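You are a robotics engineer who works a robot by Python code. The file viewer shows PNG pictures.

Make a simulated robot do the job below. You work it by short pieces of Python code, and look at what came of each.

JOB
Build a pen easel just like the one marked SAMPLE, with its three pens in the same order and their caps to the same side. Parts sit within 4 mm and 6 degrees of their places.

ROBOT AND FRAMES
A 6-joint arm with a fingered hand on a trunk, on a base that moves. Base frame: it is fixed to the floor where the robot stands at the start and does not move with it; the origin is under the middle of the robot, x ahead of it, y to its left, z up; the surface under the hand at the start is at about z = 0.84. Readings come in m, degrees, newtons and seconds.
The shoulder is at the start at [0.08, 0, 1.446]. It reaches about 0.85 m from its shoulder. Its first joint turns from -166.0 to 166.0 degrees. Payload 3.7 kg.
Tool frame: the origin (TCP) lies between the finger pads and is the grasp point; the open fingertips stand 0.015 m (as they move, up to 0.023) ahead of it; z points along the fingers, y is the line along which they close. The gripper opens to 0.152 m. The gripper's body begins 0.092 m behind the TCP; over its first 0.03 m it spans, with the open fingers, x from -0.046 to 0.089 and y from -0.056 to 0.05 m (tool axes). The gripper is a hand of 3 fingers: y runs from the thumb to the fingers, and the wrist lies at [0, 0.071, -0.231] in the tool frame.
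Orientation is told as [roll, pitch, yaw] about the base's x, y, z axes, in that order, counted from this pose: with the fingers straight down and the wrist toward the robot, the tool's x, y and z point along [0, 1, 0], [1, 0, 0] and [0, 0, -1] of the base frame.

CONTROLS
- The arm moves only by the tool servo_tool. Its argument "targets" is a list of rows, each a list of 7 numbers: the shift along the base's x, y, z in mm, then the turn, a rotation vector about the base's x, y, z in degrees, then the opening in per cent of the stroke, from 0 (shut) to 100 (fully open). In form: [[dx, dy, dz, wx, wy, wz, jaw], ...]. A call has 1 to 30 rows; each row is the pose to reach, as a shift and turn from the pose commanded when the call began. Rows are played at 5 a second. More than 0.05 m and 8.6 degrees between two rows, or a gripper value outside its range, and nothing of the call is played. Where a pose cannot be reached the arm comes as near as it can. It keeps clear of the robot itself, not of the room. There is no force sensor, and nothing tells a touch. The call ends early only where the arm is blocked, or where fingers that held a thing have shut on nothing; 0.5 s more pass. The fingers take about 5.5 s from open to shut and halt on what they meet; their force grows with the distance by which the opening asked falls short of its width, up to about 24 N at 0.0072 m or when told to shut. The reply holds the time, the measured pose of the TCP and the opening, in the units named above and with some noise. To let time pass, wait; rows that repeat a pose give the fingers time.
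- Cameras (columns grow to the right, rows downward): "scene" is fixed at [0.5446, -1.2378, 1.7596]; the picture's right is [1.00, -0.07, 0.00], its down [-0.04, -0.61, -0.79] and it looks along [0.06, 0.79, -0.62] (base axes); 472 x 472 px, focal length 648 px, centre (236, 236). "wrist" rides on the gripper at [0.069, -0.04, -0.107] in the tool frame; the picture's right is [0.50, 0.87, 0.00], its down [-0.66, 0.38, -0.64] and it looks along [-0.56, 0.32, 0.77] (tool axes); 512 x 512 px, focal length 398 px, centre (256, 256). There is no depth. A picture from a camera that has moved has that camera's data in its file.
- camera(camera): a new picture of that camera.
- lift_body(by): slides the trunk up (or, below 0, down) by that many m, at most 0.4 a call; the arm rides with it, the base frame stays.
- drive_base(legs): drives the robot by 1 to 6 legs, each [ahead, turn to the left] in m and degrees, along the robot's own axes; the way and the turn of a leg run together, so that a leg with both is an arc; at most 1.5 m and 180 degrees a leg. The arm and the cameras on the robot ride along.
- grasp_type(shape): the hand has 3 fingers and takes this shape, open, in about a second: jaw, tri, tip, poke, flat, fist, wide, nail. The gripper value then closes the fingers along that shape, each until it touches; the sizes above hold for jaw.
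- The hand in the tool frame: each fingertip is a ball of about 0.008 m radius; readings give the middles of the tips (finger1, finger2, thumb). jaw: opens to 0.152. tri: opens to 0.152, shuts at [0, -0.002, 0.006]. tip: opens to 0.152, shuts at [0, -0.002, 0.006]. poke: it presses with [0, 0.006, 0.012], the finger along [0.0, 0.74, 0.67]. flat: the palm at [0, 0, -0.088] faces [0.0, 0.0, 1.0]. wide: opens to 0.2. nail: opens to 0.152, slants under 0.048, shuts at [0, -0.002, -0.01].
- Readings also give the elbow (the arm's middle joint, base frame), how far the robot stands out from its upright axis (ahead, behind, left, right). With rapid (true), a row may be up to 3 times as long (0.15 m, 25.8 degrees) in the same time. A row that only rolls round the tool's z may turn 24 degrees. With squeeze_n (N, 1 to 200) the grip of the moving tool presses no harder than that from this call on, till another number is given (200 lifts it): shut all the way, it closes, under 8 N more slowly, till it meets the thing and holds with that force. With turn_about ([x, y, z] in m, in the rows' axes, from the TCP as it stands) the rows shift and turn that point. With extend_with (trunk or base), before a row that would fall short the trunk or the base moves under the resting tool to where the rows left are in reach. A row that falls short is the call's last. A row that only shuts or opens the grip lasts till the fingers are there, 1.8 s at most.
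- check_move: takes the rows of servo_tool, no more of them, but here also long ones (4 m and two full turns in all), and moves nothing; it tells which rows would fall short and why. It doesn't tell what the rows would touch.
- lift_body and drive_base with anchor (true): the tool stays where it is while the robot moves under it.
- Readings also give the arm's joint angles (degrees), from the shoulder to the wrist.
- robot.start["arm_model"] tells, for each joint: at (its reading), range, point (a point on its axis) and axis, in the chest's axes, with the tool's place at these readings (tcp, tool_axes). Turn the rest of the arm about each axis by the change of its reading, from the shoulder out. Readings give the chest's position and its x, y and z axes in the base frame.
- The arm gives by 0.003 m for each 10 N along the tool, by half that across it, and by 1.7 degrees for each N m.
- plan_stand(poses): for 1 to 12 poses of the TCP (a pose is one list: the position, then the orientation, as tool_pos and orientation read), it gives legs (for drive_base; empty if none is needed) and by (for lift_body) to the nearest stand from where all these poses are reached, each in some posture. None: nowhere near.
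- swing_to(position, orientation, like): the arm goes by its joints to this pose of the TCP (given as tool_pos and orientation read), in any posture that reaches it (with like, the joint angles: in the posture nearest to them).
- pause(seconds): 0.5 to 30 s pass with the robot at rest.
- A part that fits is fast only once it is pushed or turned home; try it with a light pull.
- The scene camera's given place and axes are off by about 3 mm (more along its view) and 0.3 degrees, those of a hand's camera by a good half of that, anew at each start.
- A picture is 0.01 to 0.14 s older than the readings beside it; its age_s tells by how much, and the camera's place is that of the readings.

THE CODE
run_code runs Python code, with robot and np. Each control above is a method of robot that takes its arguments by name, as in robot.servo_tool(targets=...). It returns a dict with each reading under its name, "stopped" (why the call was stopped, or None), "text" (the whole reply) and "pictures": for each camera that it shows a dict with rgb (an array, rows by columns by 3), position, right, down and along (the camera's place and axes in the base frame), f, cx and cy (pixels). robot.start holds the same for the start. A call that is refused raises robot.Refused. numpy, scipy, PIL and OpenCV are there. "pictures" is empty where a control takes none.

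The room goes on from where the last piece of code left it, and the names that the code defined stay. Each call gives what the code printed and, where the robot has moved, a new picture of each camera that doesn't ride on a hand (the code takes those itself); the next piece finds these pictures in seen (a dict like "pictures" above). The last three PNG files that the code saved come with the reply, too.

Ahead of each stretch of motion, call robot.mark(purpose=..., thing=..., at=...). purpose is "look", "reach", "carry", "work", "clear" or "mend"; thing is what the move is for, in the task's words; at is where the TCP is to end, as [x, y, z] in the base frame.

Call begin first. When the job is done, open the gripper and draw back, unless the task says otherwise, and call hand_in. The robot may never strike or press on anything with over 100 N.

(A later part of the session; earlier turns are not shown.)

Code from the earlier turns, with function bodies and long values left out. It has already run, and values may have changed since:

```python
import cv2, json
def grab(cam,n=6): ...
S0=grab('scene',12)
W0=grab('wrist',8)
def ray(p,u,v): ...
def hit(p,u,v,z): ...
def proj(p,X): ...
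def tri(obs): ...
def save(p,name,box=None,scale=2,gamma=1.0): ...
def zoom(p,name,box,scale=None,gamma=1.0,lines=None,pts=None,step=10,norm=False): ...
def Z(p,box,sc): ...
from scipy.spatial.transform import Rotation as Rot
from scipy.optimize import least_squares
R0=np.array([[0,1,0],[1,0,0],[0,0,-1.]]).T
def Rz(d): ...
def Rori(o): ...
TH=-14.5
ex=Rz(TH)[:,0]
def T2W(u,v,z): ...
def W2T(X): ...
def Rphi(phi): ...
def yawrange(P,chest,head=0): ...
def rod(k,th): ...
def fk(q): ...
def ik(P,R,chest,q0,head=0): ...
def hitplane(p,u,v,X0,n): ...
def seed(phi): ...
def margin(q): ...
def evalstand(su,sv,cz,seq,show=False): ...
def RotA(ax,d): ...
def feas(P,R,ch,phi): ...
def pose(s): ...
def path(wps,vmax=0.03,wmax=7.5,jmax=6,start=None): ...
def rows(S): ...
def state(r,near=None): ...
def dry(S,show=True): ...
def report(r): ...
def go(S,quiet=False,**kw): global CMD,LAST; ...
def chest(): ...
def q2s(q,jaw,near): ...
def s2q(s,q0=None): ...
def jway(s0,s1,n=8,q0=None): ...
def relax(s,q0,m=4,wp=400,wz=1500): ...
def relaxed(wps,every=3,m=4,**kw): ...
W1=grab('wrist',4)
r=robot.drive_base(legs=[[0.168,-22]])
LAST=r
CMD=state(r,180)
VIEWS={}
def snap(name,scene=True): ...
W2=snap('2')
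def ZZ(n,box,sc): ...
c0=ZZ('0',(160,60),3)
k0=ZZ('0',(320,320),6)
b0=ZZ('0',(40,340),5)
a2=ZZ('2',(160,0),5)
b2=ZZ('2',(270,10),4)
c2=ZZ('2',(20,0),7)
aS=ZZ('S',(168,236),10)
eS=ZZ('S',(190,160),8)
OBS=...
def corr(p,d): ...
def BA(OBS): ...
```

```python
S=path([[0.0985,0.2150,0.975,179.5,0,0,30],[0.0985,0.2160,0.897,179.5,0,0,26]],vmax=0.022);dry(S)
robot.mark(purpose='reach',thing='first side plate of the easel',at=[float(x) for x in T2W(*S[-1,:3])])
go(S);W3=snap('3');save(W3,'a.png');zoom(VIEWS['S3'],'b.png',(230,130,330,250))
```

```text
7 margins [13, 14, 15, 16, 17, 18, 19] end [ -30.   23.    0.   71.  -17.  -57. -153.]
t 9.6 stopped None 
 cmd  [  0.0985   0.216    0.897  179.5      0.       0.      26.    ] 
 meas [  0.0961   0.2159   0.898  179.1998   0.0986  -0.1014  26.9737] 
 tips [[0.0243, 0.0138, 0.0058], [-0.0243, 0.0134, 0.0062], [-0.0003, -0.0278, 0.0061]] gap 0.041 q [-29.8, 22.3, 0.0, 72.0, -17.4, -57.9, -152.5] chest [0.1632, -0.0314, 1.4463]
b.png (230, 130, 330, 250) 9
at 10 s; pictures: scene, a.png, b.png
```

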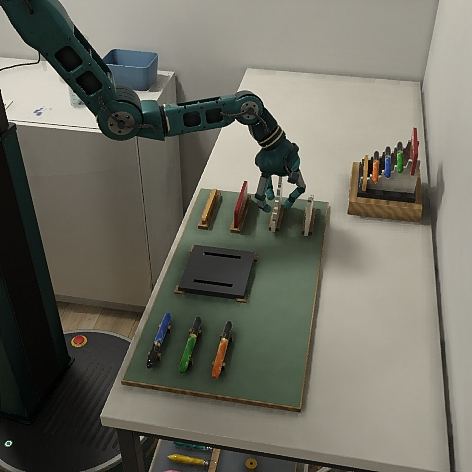

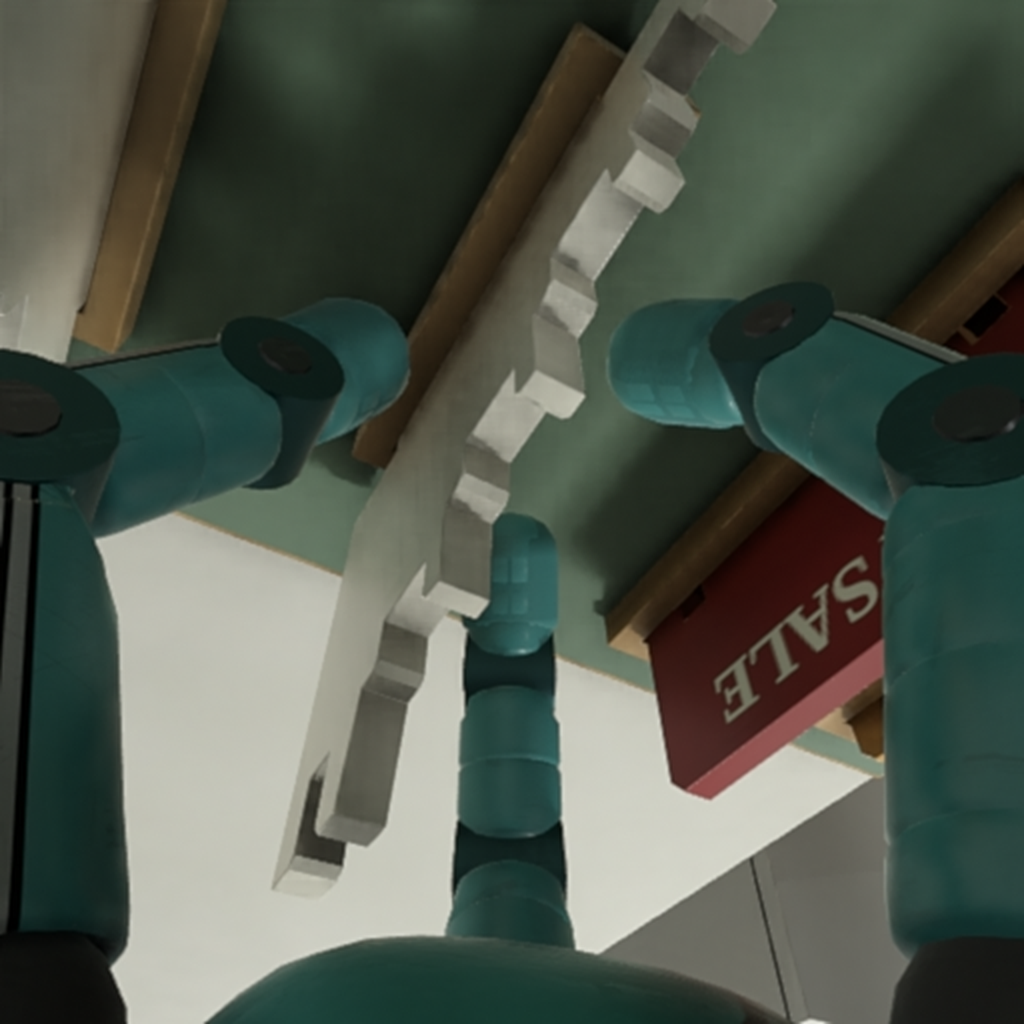

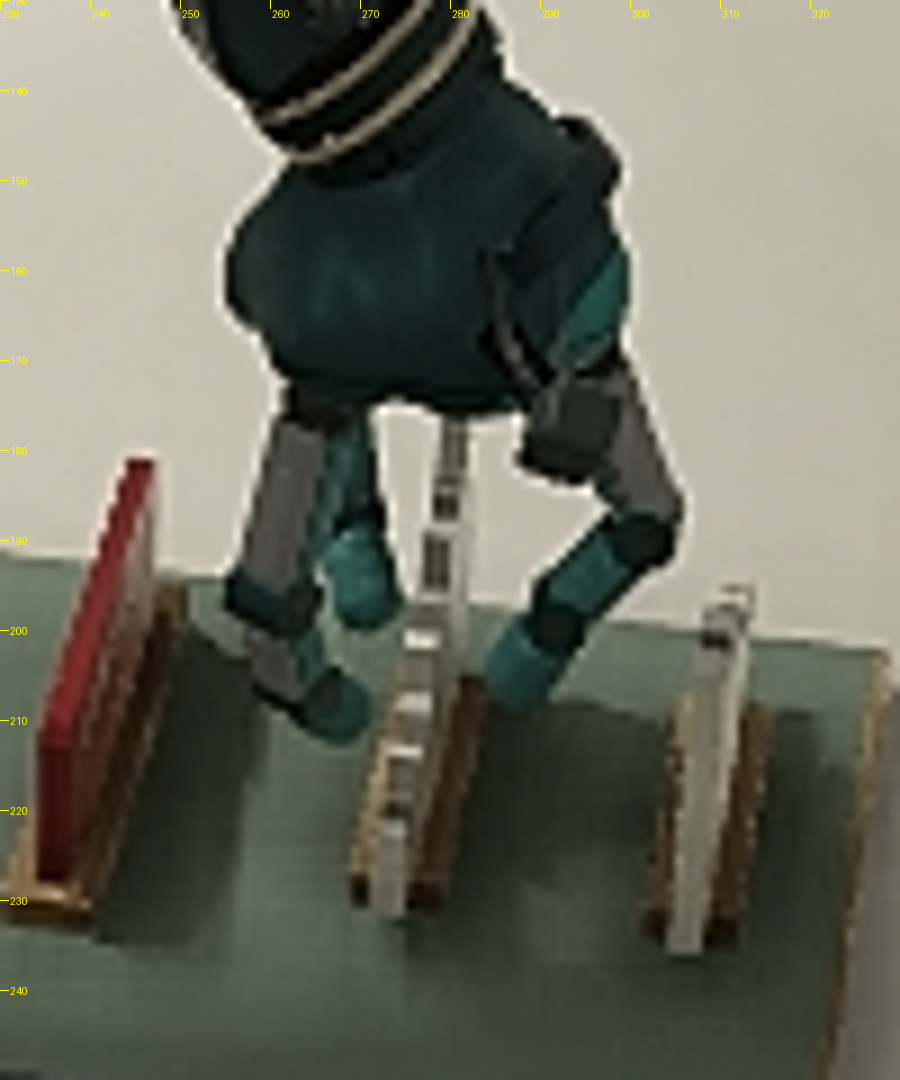

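```python
print(LAST['text'])
zoom(W3,'a.png',(220,0,400,220),5,0.8)
zoom(W3,'b.png',(120,210,290,460),4,0.8)
zoom(W3,'c.png',(290,250,460,410),6,0.7)
```

```text
time: 9.6
tool_pos: [0.7271, -0.023, 0.898]
orientation: [0.1, 0.1, 164.7]
finger_gap: 0.041
shape: jaw
fingertips: [[0.0243, 0.0138, 0.0058], [-0.0243, 0.0134, 0.0062], [-0.0003, -0.0278, 0.0061]]
joint angles: [-29.8, 22.3, 0.0, 72.0, -17.4, -57.9, -152.5]
elbow: [0.3969, -0.039, 1.1451]
joints allow a turn about the tool's z of: [90.0, -10.0]
trunk travel left (down, up): [-0.807, 0.033]
robot x, y, heading: [0.1601, -0.0323, -21.9]
stands out: [0.592, 0.268, 0.304, 0.304]
chest position: [0.1632, -0.0314, 1.4463]
chest axes: [[0.9267, -0.3758, -0.0002], [0.3758, 0.9267, 0.0], [0.0002, 0.0, 1.0]]
a.png (220, 0, 400, 220) 5
b.png (120, 210, 290, 460) 4
c.png (290, 250, 460, 410) 6
at 10 s; pictures: a.png, b.png, c.png
```

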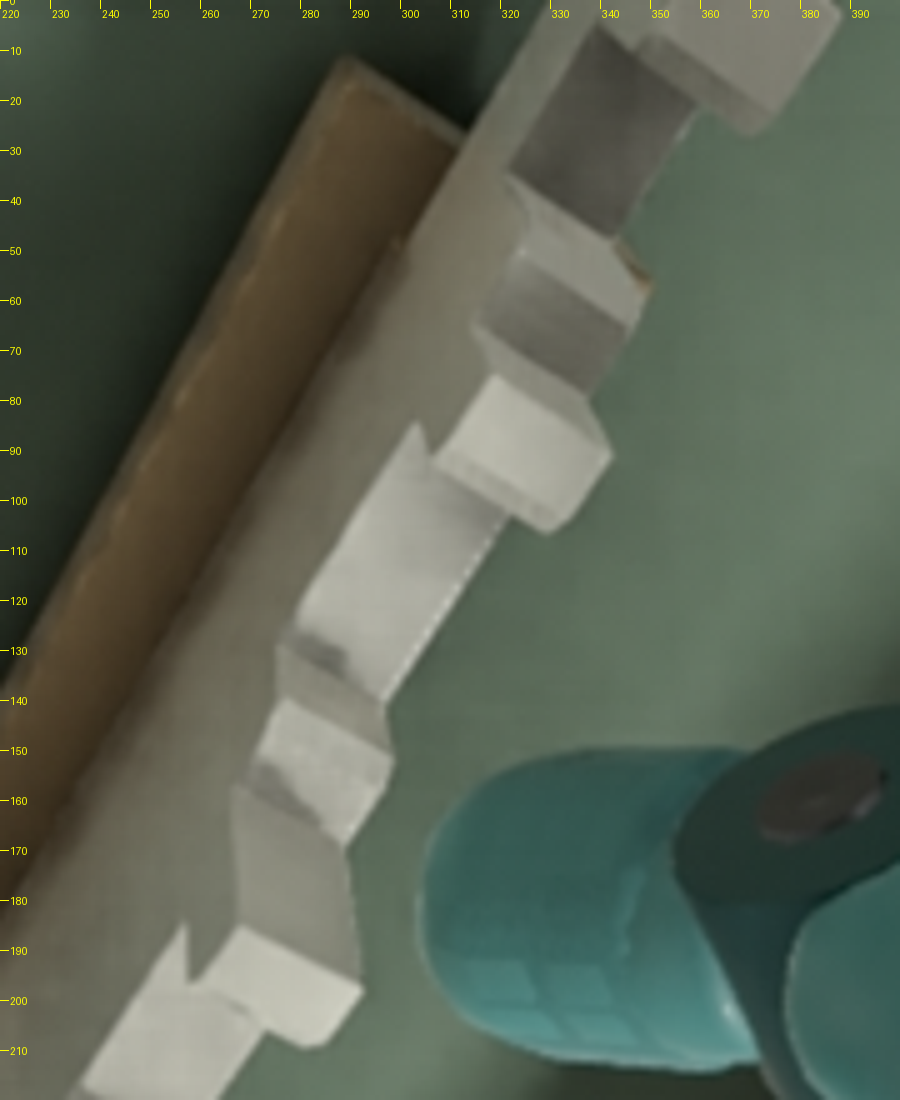

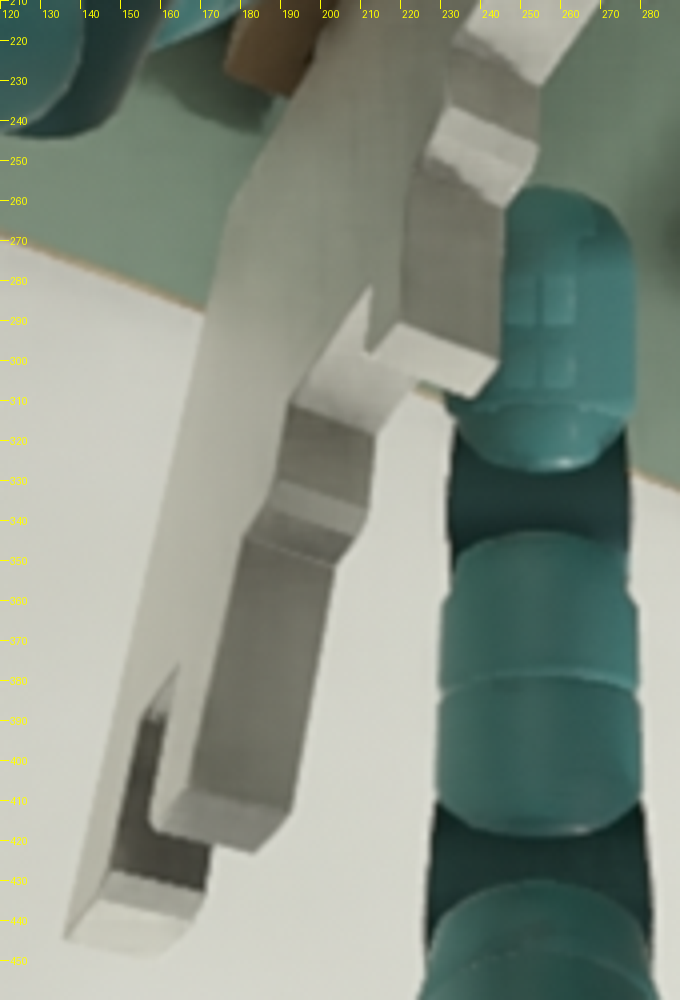

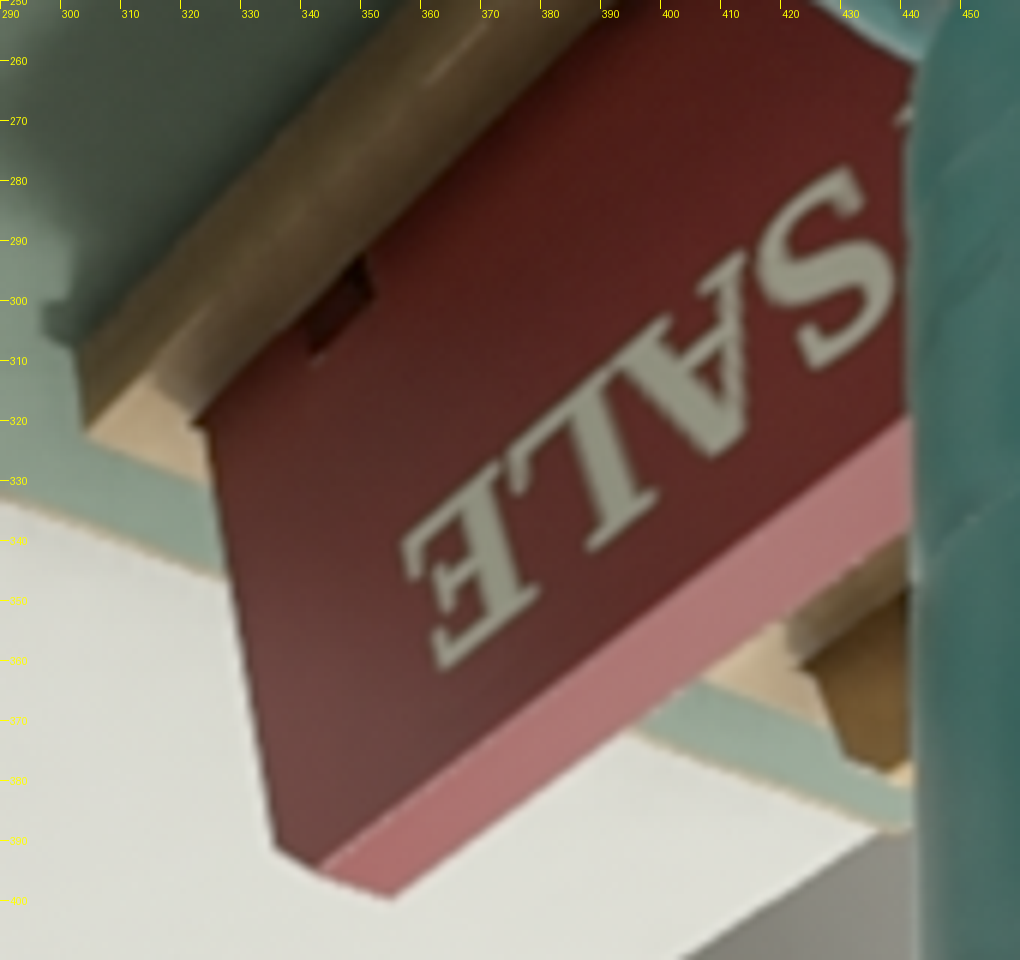

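```python
a3=ZZ('3',(220,0),5);b3=ZZ('3',(120,210),4);c3=ZZ('3',(290,250),6)
def add(n,*o): OBS.setdefault(n,[]).extend(o)
add('post2+-',a3(496,372));add('post2--',a3(613,454));add('post3+-',a3(239,925));add('post3--',a3(365,991))
add('post4+-',b3(401,322),a2(293,674));add('post4--',b3(500,360),a2(360,706))
add('post5+-',b3(188,790),a2(156,994));add('post5--',b3(293,811),a2(225,1020))
add('post6++',b3(62,939),a2(61,1175))
add('signrack++',c3(84,434));add('tray',c3(893,824))
OBS['signtop++']=[k0(895,182),c3(316,872)];OBS['signtop-+']=[k0(845,158),b2(161,953),c3(391,900),eS(435,168)]
OBS['signch++']=[k0(912,142),b2(113,935),c3(274,848)]
del OBS['bartop++']
add('barslot++',c3(789,668))
add('rack3++',b3(224,73),a2(153,676))
add('n2floor+-',a3(186,922),a2(387,412));add('n3floor+-',b3(371,285),a2(270,692))
PS={'2':[1.2,1.2,1.2,.12,.12,.12]}
def BA(OBS,quiet=False):
    vs=sorted({o[0] for v in OBS.values() for o in v}-{'S'});names=list(OBS)
    X0=np.array([tri([(VIEWS[n],u,v) for n,u,v in OBS[k_]])[0] for k_ in names])
    def cams(x):
        C={n:corr(VIEWS[n],x[:6]+x[12+6*i:18+6*i]) for i,n in enumerate(vs)};C['S']=corr(S0,x[6:12]);return C
    m=12+6*len(vs);sg=np.concatenate([PS.get(n,[.25,.25,.25,.06,.06,.06]) for n in vs])
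    def f(x):
        C=cams(x);X=X0+x[m:].reshape(-1,3)/1000
        r=[x[:6]/[1.7,1.7,2.5,.18,.18,.18],x[6:12]/[3,3,5,.3,.3,.3],x[12:m]/sg]
        for k_,P in zip(names,X):
            for n,u,v in OBS[k_]: r.append((proj(C[n],P)-[u,v])/(.4 if n=='S' else .5))
        return np.concatenate(r)
    r=least_squares(f,np.zeros(m+X0.size),loss='soft_l1',f_scale=2);x=r.x
    sd=np.sqrt(np.diag(np.linalg.inv(r.jac.T@r.jac)))
    print('handeye',x[:6],sd[:6],'\nscene',x[6:12],'\n',vs,x[12:m].reshape(-1,6));C=cams(x);PTS={}
    for i,(k_,P) in enumerate(zip(names,X0+x[m:].reshape(-1,3)/1000)):
        PTS[k_]=P
        if not quiet: print(k_,W2T(P),np.round(sd[m+3*i:m+3*i+3],1),[list(np.round(proj(C[n],P)-[u,v],1).tolist()) for n,u,v in OBS[k_]])
    return x,C,PTS
xb,CAM,PTS=BA(OBS)
```

```text
handeye [-0.2425  1.1514  1.1035  0.0542  0.1457  0.12  ] [0.7232 1.4666 1.7163 0.122  0.1398 0.1505] 
scene [ 0.6361  1.3072 -0.0873 -0.199   0.2126  0.0877] 
 ['0', '2', '3'] [[-0.0049  0.0595 -0.0578 -0.0148 -0.0206  0.0551]
 [-0.6137 -0.2075 -0.0939 -0.007   0.0676 -0.0377]
 [ 0.0255 -0.0265  0.0731  0.0228  0.0193 -0.0289]]
tray [-0.0987  0.3015  0.8507] [0.6 0.5 2.4] [[0.2, 0.0], [0.4, 0.2], [0.0, -0.3]]
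barrack++ [-0.0456  0.2813  0.8614] [0.5 0.4 2.3] [[0.2, -0.0], [0.2, -0.1]]
signrack++ [0.0295 0.2804 0.8613] [0.4 0.4 2.3] [[0.1, -0.0], [-0.2, -0.1], [0.2, 0.0]]
barslot++ [-0.0527  0.2752  0.8613] [0.4 0.4 2.3] [[0.1, -0.0], [-0.7, 0.3], [0.7, -0.3]]
signtop+- [0.0207 0.1475 0.9083] [0.5 0.6 2.3] [[0.3, -0.1], [0.2, -0.0]]
signtop-- [0.0136 0.1479 0.9084] [0.5 0.6 2.3] [[-0.9, 0.2], [-0.6, 0.1]]
signtop-+ [0.0143 0.2699 0.9086] [0.4 0.4 2.2] [[0.5, 0.0], [0.8, -0.4], [-0.0, -0.1], [-0.0, -0.3]]
signtop++ [0.0208 0.2707 0.908 ] [0.4 0.4 2.2] [[-0.5, -0.1], [-0.4, 0.3]]
bartop+- [-0.0546  0.1482  0.8768] [0.5 0.6 2.3] [[0.1, -0.0], [0.1, -0.0]]
post2+- [0.1062 0.1651 0.8977] [0.6 0.6 2.3] [[-0.4, -0.0], [-0.1, -0.7], [-0.1, 0.4]]
post2-- [0.0986 0.1653 0.8978] [0.6 0.6 2.3] [[-0.2, 0.1], [0.1, 0.4], [-0.1, -0.2]]
post3+- [0.1064 0.1912 0.9139] [0.6 0.5 2.3] [[0.3, -0.1], [-0.8, -0.2], [0.5, 0.1]]
post3-- [0.0988 0.1911 0.9143] [0.6 0.5 2.3] [[-0.4, 0.2], [-0.2, 0.7], [-0.0, -0.2]]
signrack-- [0.0051 0.1372 0.8617] [0.8 0.7 2.6] [[-0.1, -0.1], [-0.2, -0.1]]
signrack+- [0.0296 0.1367 0.862 ] [0.8 0.7 2.7] [[0.2, 0.1], [0.5, 0.2]]
tray++ [0.2182 0.303  0.8476] [1.5 1.6 3.5] [[-0.0, 0.0], [-0.1, 0.0]]
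corner-+ [-0.0616  0.064   0.8649] [0.7 1.3 2.3] [[0.2, -0.0], [-0.1, -0.0]]
A-+ [-0.0353  0.0441  0.866 ] [0.7 1.4 2.3] [[-0.1, 0.0], [0.0, 0.0]]
A-- [-0.0346  0.0352  0.8653] [0.8 1.4 2.3] [[0.2, -0.0], [-0.1, -0.0]]
A++ [0.0455 0.0429 0.8656] [0.8 1.3 2.3] [[-0.3, 0.2], [0.2, 0.1]]
A+- [0.0461 0.0346 0.865 ] [0.8 1.3 2.3] [[-0.1, 0.0], [0.1, 0.0]]
B-+ [-0.0358 -0.0454  0.8658] [0.9 1.6 2.3] [[-0.0, 0.0], [0.0, 0.0]]
B-- [-0.0353 -0.0541  0.8654] [0.9 1.6 2.3] [[-0.0, 0.0], [0.0, 0.0]]
B++ [ 0.0449 -0.0465  0.8655] [0.9 1.5 2.3] [[-0.1, 0.0], [0.1, 0.0]]
B+- [ 0.045  -0.0552  0.8653] [0.9 1.6 2.3] [[0.1, -0.0], [-0.1, -0.0]]
post4+- [0.1063 0.2174 0.9296] [0.6 0.7 2.3] [[0.1, -0.0], [-0.2, 0.0]]
post4-- [0.0989 0.2172 0.9298] [0.6 0.7 2.3] [[0.1, -0.0], [-0.1, 0.0]]
post5+- [0.1068 0.246  0.9492] [0.6 0.7 2.2] [[0.1, 0.0], [-0.2, -0.0]]
post5-- [0.0993 0.2458 0.9488] [0.6 0.7 2.2] [[-0.0, -0.0], [0.0, 0.0]]
post6++ [0.107  0.2724 0.9486] [0.6 0.8 2.2] [[-0.1, -0.0], [0.2, 0.0]]
signch++ [0.0219 0.2733 0.9048] [0.4 0.4 2.2] [[-0.0, 0.0], [0.1, -0.0], [-0.1, 0.0]]
rack3++ [0.1149 0.2551 0.8616] [0.6 1.2 2.8] [[-0.0, -0.0], [0.1, 0.0]]
n2floor+- [0.1061 0.1977 0.9033] [0.6 0.7 2.5] [[-0.3, 0.1], [0.6, -0.1]]
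n3floor+- [0.1062 0.2245 0.9195] [0.6 0.8 2.3] [[-0.2, 0.0], [0.4, -0.0]]
at 10 s; pictures: none, as the robot has not moved
```

```python
CMD=state(LAST);CMD[6]=26
go([[0.0984,0.216,0.897,179.6,0,0,22],[0.0984,0.216,0.897,179.6,0,0,0]])
W4=snap('4');save(W4,'a.png');print(LAST['text'])
```

```text
t 12.2 stopped None 
 cmd  [  0.0984   0.216    0.897  179.6      0.       0.       0.    ] 
 meas [  0.0979   0.2167   0.8974 179.7     -0.      -0.       4.8026] 
 tips [[0.0053, 0.003, 0.0044], [-0.0052, 0.0025, 0.0051], [-0.0003, -0.0163, 0.0055]] gap 0.0073 q [-29.7, 22.7, 0.0, 71.1, -17.0, -57.3, -153.1] chest [0.1628, -0.0312, 1.4462]
time: 12.2
tool_pos: [0.729, -0.0227, 0.8974]
orientation: [0.0, 0.0, 165.2]
finger_gap: 0.0073
shape: jaw
fingertips: [[0.0053, 0.003, 0.0044], [-0.0052, 0.0025, 0.0051], [-0.0003, -0.0163, 0.0055]]
joint angles: [-29.7, 22.7, 0.0, 71.1, -17.0, -57.3, -153.1]
elbow: [0.3978, -0.039, 1.147]
joints allow a turn about the tool's z of: [80.0, -10.0]
trunk travel left (down, up): [-0.807, 0.033]
robot x, y, heading: [0.1601, -0.0323, -21.9]
stands out: [0.591, 0.268, 0.304, 0.304]
chest position: [0.1628, -0.0312, 1.4462]
chest axes: [[0.9267, -0.3757, 0.0002], [0.3757, 0.9267, -0.0001], [-0.0001, 0.0001, 1.0]]
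at 12 s; pictures: scene, a.png
```

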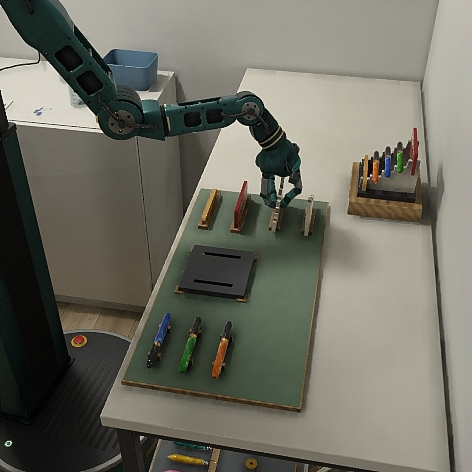

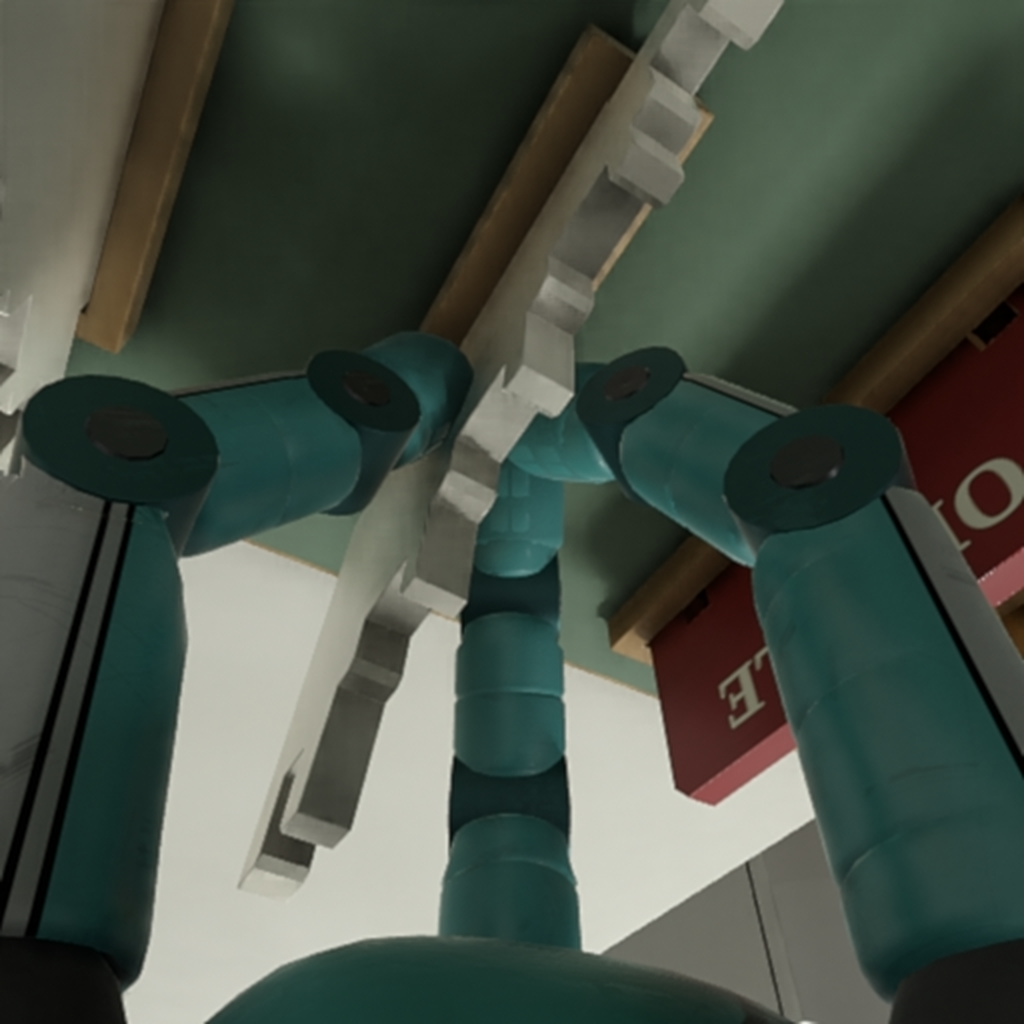

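```python
def onpl(o,u=0.1064):
    return W2T(hitplane(CAM[o[0]],o[1],o[2],T2W(u,0.208,0),Rz(-0.4)@ex))
for n,o in dict(p1c=a3(635,52),p1t=a3(650,32),bs0=a3(593,28),bs1=a3(508,172),bs1t=a3(530,215),bs1c=a3(524,258),st0=a3(472,320),p2=a3(496,372),p2t=a3(445,450),p2c=a3(432,465),n1a=a3(417,420),n1b=a3(278,648),n1t=a3(286,695),st1=a3(234,788),p3=a3(239,925),p3c=a3(190,985),n2a=a3(186,922),n2b=b3(452,37),n2t=b3(450,105),st2=b3(413,178),p4=b3(401,322),p4c=b3(367,355),n3a=b3(371,285),n3b=b3(290,403),n3t=b3(275,480),st3=b3(244,537),p5=b3(188,790),p5t=b3(155,832),p5c=b3(150,820),ss0=b3(181,660),ss1=b3(143,718),p6c=b3(111,870),p6t=b3(97,897),p6=b3(62,939),backbot=b3(230,208)).items():
    print(n,np.round((onpl(o)[1:]-[0.208,0.8616])*1000,1))
for n,xy in dict(frontbot=(148,555),post1a=(182,748),post1b=(210,736),slotb0=(205,637),slotb1=(257,612),rack0=(290,495),rack1=(868,232)).items():
    print(n,np.round((onpl(k0(*xy),0.0988)[1:]-[0.208,0.8616])*1000,1))
zoom(W4,'a.png',(220,0,400,220),5,0.8)
zoom(W4,'b.png',(100,210,270,460),4,0.8)
```

```text
p1c [-57.4  25.1]
p1t [-58.5  25.5]
bs0 [-56.9  13.8]
bs1 [-48.7  14.1]
bs1t [-48.5  24.2]
bs1c [-47.1  28.1]
st0 [-42.8  25.5]
p2 [-42.9  35.7]
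p2t [-38.4  35.4]
p2c [-37.3  34.8]
n1a [-37.2  26.8]
n1b [-22.2  27.2]
n1t [-22.5  34.7]
st1 [-16.6  36. ]
p3 [-16.4  51.6]
p3c [-11.3  50.2]
n2a [-10.9  42.8]
n2b [ 4.2 41.3]
n2t [ 3.7 50.7]
st2 [ 9.4 53.1]
p4 [ 9.1 68.4]
p4c [14.6 66.8]
n3a [15.4 59. ]
n3b [30.  59.1]
n3t [30.6 66.3]
st3 [35.9 68. ]
p5 [38.6 87.3]
p5t [44.7 87.4]
p5c [46.6 85.7]
ss0 [46.8 72.5]
ss1 [54.7 73.3]
p6c [54.6 85.8]
p6t [57.  86.8]
p6 [65.1 86.7]
backbot [64.8  0.5]
frontbot [-63.6   0.6]
post1a [-63.9  26.8]
post1b [-59.5  26.7]
slotb0 [-57.4  14.4]
slotb1 [-49.   14.1]
rack0 [-40.5   1.2]
rack1 [40.6  1. ]
a.png (220, 0, 400, 220) 5
b.png (100, 210, 270, 460) 4
at 12 s; pictures: a.png, b.png
```

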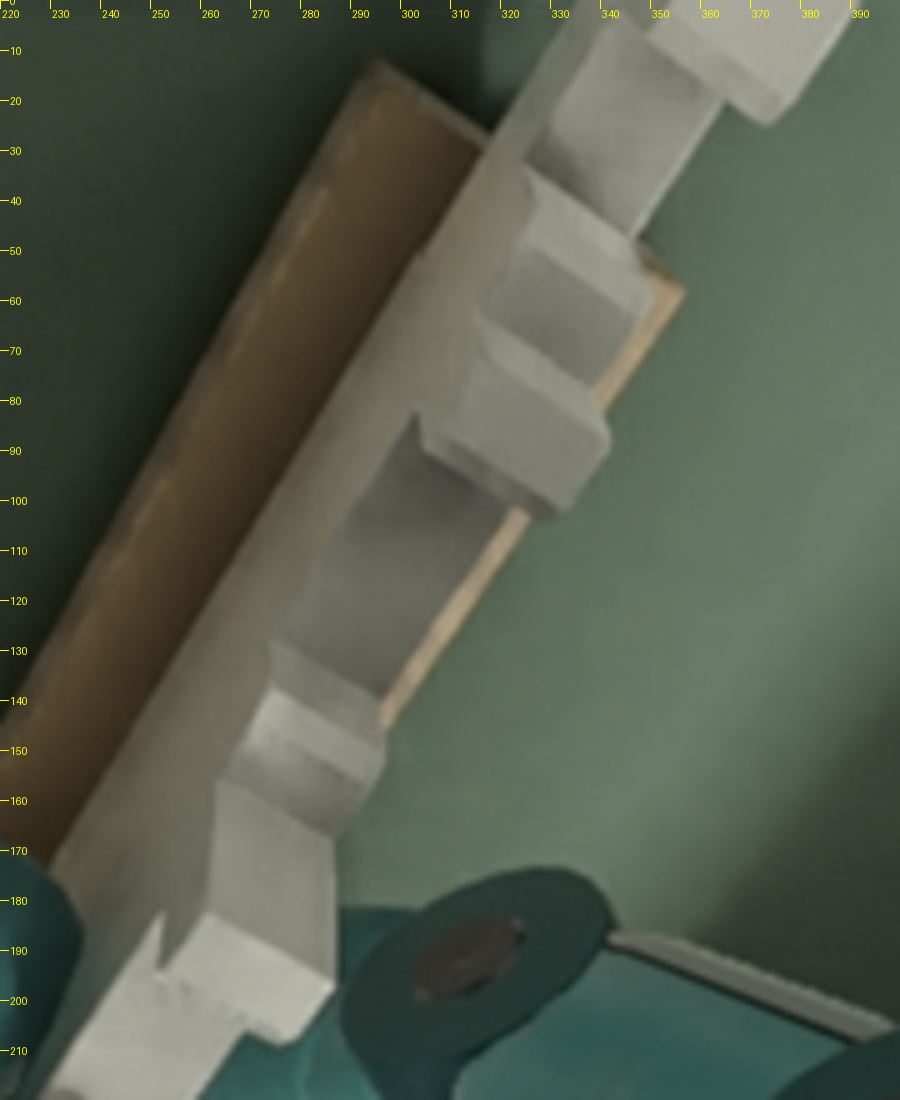

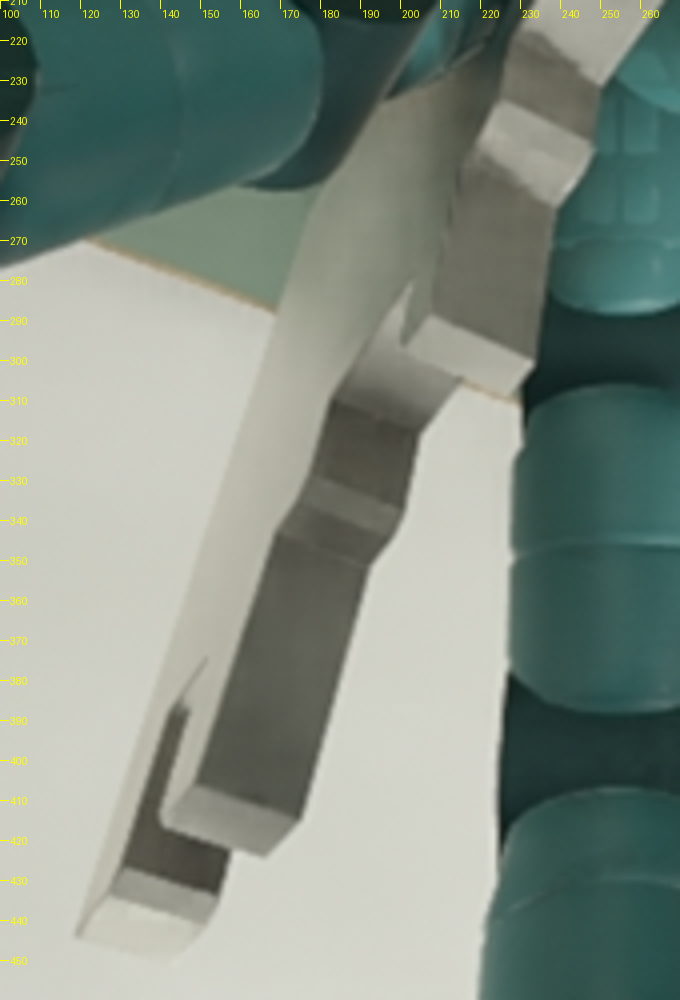

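```python
from scipy.ndimage import map_coordinates,gaussian_filter,binary_dilation
SIDE=np.array([(-64,0),(-64,26),(-58.5,26),(-57,24.5),(-57,13.5),(-48.7,13.5),(-48.7,24.5),(-47.2,26),(-42.9,26),(-42.9,35),(-38.4,35),(-37.2,33.8),(-37.2,26.4),(-22.4,26.4),(-22.4,33.8),(-21.2,35),(-16.6,35),(-16.6,51.3),(-12.1,51.3),(-11,50.1),(-11,42.4),(3.9,42.4),(3.9,50.1),(5.1,51.3),(9.4,51.3),(9.4,67.6),(13.9,67.6),(15.1,66.4),(15.1,58.6),(30.1,58.6),(30.1,66.4),(31.3,67.6),(35.9,67.6),(38.6,86.7),(45,86.7),(46.6,85.2),(46.6,72.4),(54.8,72.4),(54.8,85.2),(56.4,86.7),(64.8,86.7),(64.8,0),(40,0),(40,-10),(-40,-10),(-40,0)])
TK=7.6
HE=xb[:6].copy()
def cam(n): return corr(VIEWS[n],xb[6:12] if n.startswith('S') else HE)
# part pose x=[u,v,z (m), yaw (tray), pitch about local y, lean about local x] ; local x=s, y=normal, z=h
def pR(x): return Rz(TH+x[3])@RotA([0,1,0],x[4])@RotA([1,0,0],x[5])
def pX(x,L): return T2W(*x[:3])+np.asarray(L)@pR(x).T/1000
def edges(prof,t):
    E=[];n=len(prof)
    for i in range(n):
        a_,b_=prof[i],prof[(i+1)%n]
        for y in(-t/2,t/2): E.append(([a_[0],y,a_[1]],[b_[0],y,b_[1]]))
        E.append(([a_[0],-t/2,a_[1]],[a_[0],t/2,a_[1]]))
    return np.array(E)
def visible(prof,t,x,L,C):
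    o=pR(x).T@(C['position']-T2W(*x[:3]))*1000;d=o-L;d/=np.linalg.norm(d,axis=1)[:,None]
    M=np.zeros((1500,2000),np.uint8);cv2.fillPoly(M,[np.round((prof+[100,30])*10).astype(np.int32)],1);M=cv2.erode(M,np.ones((3,3)))
    Q=L[:,None]+d[:,None]*np.arange(.5,80,.4)[None,:,None]
    i=np.clip(((Q[...,2]+30)*10).round().astype(int),0,1499);j=np.clip(((Q[...,0]+100)*10).round().astype(int),0,1999)
    return ~((M[i,j]>0)&(np.abs(Q[...,1])<t/2-.05)).any(1)
def tealmask(C):
    a_=gaussian_filter(C['rgb'],(1,1,0));m=(a_[...,2]>a_[...,0]*1.17+2)&(a_[...,1]>a_[...,0]*1.2+2)
    return binary_dilation(m,iterations=3)
def samples(E,step=1.5,minlen=3):
    L=[];D=[];I=[]
    for k_,(a_,b_) in enumerate(E):
        l=np.linalg.norm(b_-a_)
        if l<minlen: continue
        for f in np.linspace(.8/l,1-.8/l,max(2,int(l/step))): L.append(a_+(b_-a_)*f);D.append((b_-a_)/l);I.append((k_,f))
    return np.array(L),np.array(D),np.array(I)
def match(C,X,Dw,rad,thr=2.0,mask=None):
    q=proj(C,X);t_=proj(C,X+Dw*1e-4)-q;t_/=np.linalg.norm(t_,axis=1)[:,None];n=np.c_[-t_[:,1],t_[:,0]]
    im=255*(np.maximum(C['rgb'],0)/255)**.75;offs=np.arange(-rad-.75,rad+.76,.25);pr=0
    for k_ in(-1,0,1):
        P=q[:,None]+n[:,None]*offs[None,:,None]+t_[:,None]*k_
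        pr=pr+np.stack([map_coordinates(im[...,c_],[P[...,1]-.5,P[...,0]-.5],order=1,mode='nearest') for c_ in range(3)],-1)/3
    G=np.linalg.norm(pr[:,6:]-pr[:,:-6],axis=2)/1.5/1.73;o=offs[3:-3]
    j=np.argmax(G*np.exp(-.5*(o/(rad*1.5))**2),1);gm=G[np.arange(len(G)),j]
    Wt=np.maximum(G-.6*gm[:,None],0)*(np.abs(o[None]-o[j][:,None])<=1.3);om=(Wt*o).sum(1)/(Wt.sum(1)+1e-9)
    H=im.shape[0];ok=(gm>thr)&(j>0)&(j<len(o)-1)&(q>3).all(1)&(q<H-3).all(1)
    mask=tealmask(C) if mask is None else mask;qi=np.clip(q.astype(int),0,H-1);ok&=~mask[qi[:,1],qi[:,0]]
    return q+n*om[:,None],n,ok,np.minimum(gm/10,1)
def fitprism(C,prof,t,x0,rads=(6,4,2.5,2,2),hmin=-99,free=range(6),keep=None):
    x=np.array(x0,float);L0,D0,_=samples(edges(prof,t));sc=np.array([1e-3]*3+[1]*3);free=list(free)
    for rad in rads:
        v=visible(prof,t,x,L0,C)&(L0[:,2]>=hmin)
        if keep: v&=keep(L0)
        L,D=L0[v],D0[v];m,n,ok,w_=match(C,pX(x,L),D@pR(x).T,rad)
        def upd(d): y=x.copy();y[free]+=d*sc[free];return y
        r=least_squares(lambda d:np.r_[((proj(C,pX(upd(d),L[ok]))-m[ok])*n[ok]).sum(1)*w_[ok],d*.05],np.zeros(len(free)),loss='cauchy',f_scale=rad/5);x=upd(r.x)
    print('fit',x,'n',ok.sum(),'med',np.round(np.median(np.abs(r.fun)),2))
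    return x
def wire(C,prof,t,x,col=(255,0,255),hidden=False):
    out=[]
    for a_,b_ in edges(prof,t):
        n=max(2,int(np.linalg.norm(b_-a_)/4)+1);Q=np.linspace(a_,b_,n);out+=[Q[i:i+2] for i in range(n-1)]
    out=np.array(out);v=visible(prof,t,x,out.mean(1),C)|hidden
    return [(pX(x,o),col) for o in out[v]]
def pnp(C,pairs,x0):
    x0=np.array(x0,float);sc=np.array([1e-3]*3+[1]*3)
    r=least_squares(lambda d:np.r_[np.concatenate([proj(C,pX(x0+d*sc,L))-o[1:] for L,o in pairs]),d*.02],np.zeros(6));print('pnp',x0+r.x*sc,np.round(r.fun[:-6],1));return x0+r.x*sc
x3=fitprism(cam('3'),SIDE,TK,[0.1026,0.208,0.8621,89.6,0,0],hmin=0,rads=(3,2,2))
a4=ZZ('4',(220,0),5);b4=ZZ('4',(100,210),4);y=-TK/2
x4=pnp(cam('4'),[([-48.7,y,13.5],a4(524,163)),([-37.2,y,26.4],a4(417,410)),([-16.6,y,51.3],a4(208,912)),([-16.6,-y,51.3],a4(337,985)),([9.4,y,67.6],b4(431,313)),([38.6,y,86.7],b4(195,783)),([64.8,y,86.7],b4(74,936)),([64.8,y,0],b4(315,212))],x3)
x4=fitprism(cam('4'),SIDE,TK,x4,hmin=0,rads=(3,2,2))
zoom(cam('3'),'a.png',(80,0,420,470),2.3,0.8,lines=wire(cam('3'),SIDE,TK,x3),step=20)
zoom(cam('4'),'b.png',(80,0,420,470),2.3,0.8,lines=wire(cam('4'),SIDE,TK,x4),step=20)
```

```text
fit [ 0.1028  0.208   0.8622 89.6048  0.032   0.0005] n 498 med 0.27
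pnp [ 0.1015  0.2092  0.862  89.6115  0.5813  3.845 ] [ 0.3  0.4  0.4  0.2 -0.1 -0.  -0.9 -0.8  0.1  0.1  0.2 -0.   0.1  0.7
  0.1 -0.8]
fit [ 0.102   0.2088  0.8623 89.5174  0.7675  3.5788] n 459 med 0.27
a.png (80, 0, 420, 470) 2.3
b.png (80, 0, 420, 470) 2.3
at 12 s; pictures: a.png, b.png
```

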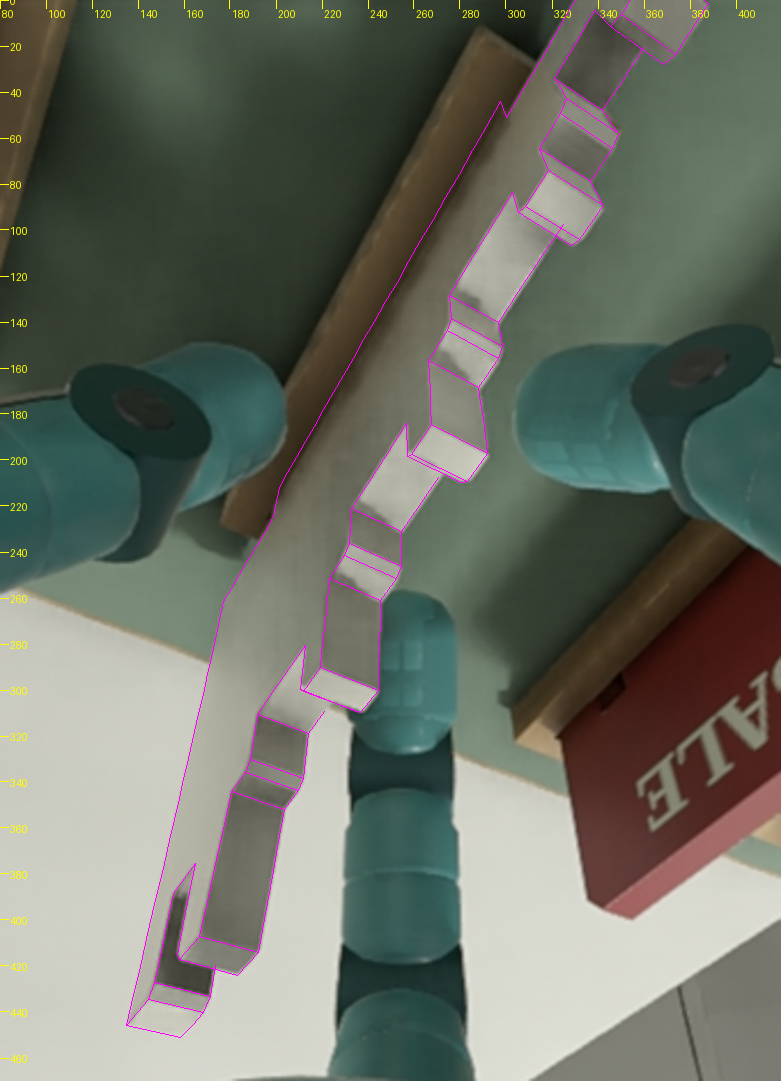

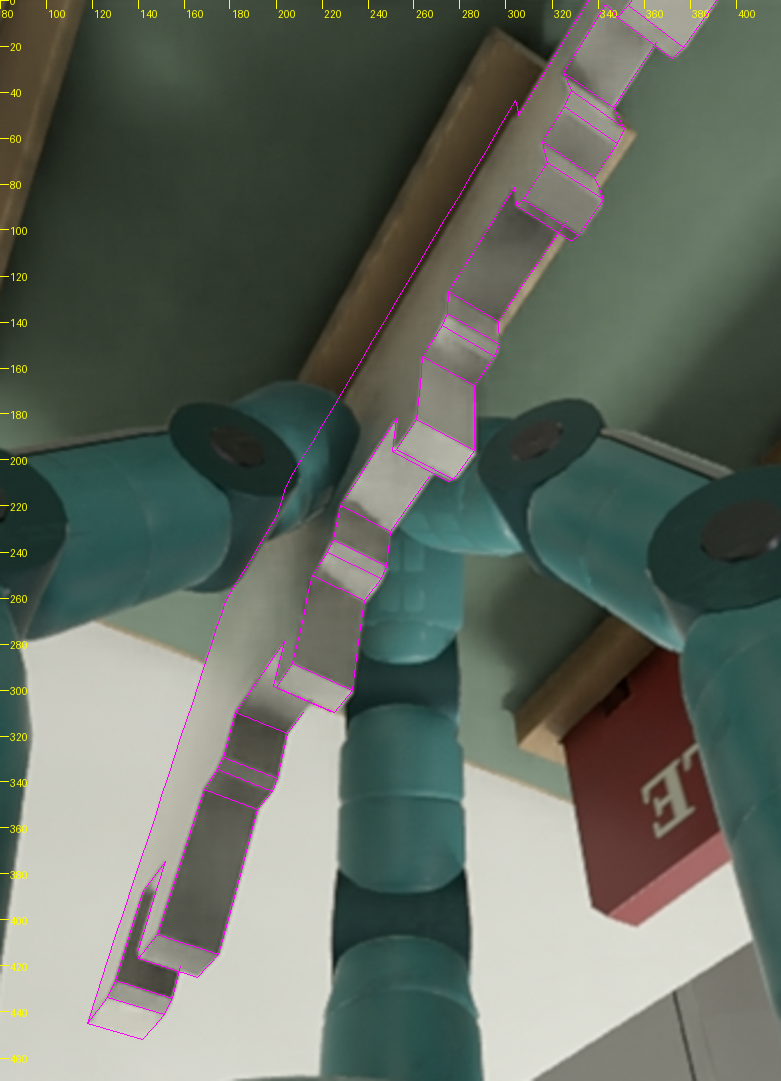

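```python
def handfor(xdes,xnow,snow,near):
    P,R=pose(snow);D=pR(xdes)@pR(xnow).T
    P2=T2W(*xdes[:3])+D@(P-T2W(*xnow[:3]));a_,b_,c_=Rot.from_matrix(Rz(-TH)@D@R@R0.T).as_euler('zyx',degrees=True)
    return np.r_[W2T(P2),a_+360*np.round((near-a_)/360),-b_,c_,CMD[6]]
def partat(s,xold,sold):
    P,R=pose(sold);P2,R2=pose(s);D=R2@R.T;X=P2+D@(T2W(*xold[:3])-P)
    return np.r_[W2T(X),Rot.from_matrix(Rz(-TH)@D@pR(xold)).as_euler('ZYX',degrees=True)]
s4=state(LAST)
goal=handfor([0.005,-0.0503,0.8655+0.030,-0.6,0,0],x4,s4,90);print(goal)
Sa=np.array([[0.0978,0.216,0.901,179.6,0,0,0],[0.0978,0.216,0.908,179.6,0,0,0],[0.098,0.216,0.917,179.6,0,0,0]])
Sb=path([[0.098,0.20,0.936,179,0,0,0],[0.094,0.12,0.942,160,0,0,0],[0.06,0.02,0.94,122,0,-2,0],goal],start=Sa[-1],vmax=0.025,wmax=6.5)
S=np.vstack([Sa,Sb]);dry(S);print(robot.check_move(targets=rows(S))['text'])
robot.mark(purpose='carry',thing='first side plate of the easel',at=[float(x) for x in T2W(goal[0],goal[1],goal[2]-0.03)])
go(S);W5=snap('5');s5=state(LAST)
x5=fitprism(cam('5'),SIDE,TK,partat(s5,x4,s4),hmin=0)
print(partat(s5,x4,s4))
save(W5,'a.png',gamma=.7)
zoom(cam('5'),'b.png',(80,0,420,470),2.3,0.8,lines=wire(cam('5'),SIDE,TK,x5),step=20)
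zoom(VIEWS['S5'],'c.png',(160,200,270,310),gamma=.7)
```

```text
[ 0.0124 -0.044   0.9304 89.5837  0.73   -3.5866  0.    ]
20 margins [19, 18, 17, 16, 14, 17, 21, 25, 29, 33, 37, 35, 32, 30, 27, 25, 23, 20, 18, 16] end [  -5.   14.    0.   91.  -44.  -99. -101.]
every row is in reach
fingertips at the last pose, as now bent (base frame): [[0.577, -0.25, 0.925], [0.587, -0.252, 0.925], [0.577, -0.269, 0.925]]
t 16.7 stopped None 
 cmd  [ 0.0124 -0.044   0.9304 89.5837  0.73   -3.5866  0.    ] 
 meas [ 0.013  -0.0435  0.9317 90.0998  0.7059 -3.3988  4.8026] 
 tips [[0.0053, 0.003, 0.0044], [-0.0052, 0.0025, 0.0051], [-0.0003, -0.0163, 0.0055]] gap 0.0073 q [-5.2, 14.0, 0.0, 91.0, -44.0, -98.7, -101.6] chest [0.1631, -0.0314, 1.4463]
fit [ 0.0044 -0.0517  0.8966 -0.1492 -0.446  -1.1325] n 469 med 0.39
[ 0.0056 -0.0498  0.8968 -0.0863  0.0565  0.1811]
b.png (80, 0, 420, 470) 2.3
c.png (160, 200, 270, 310) 10
at 17 s; pictures: scene, a.png, b.png, c.png
```

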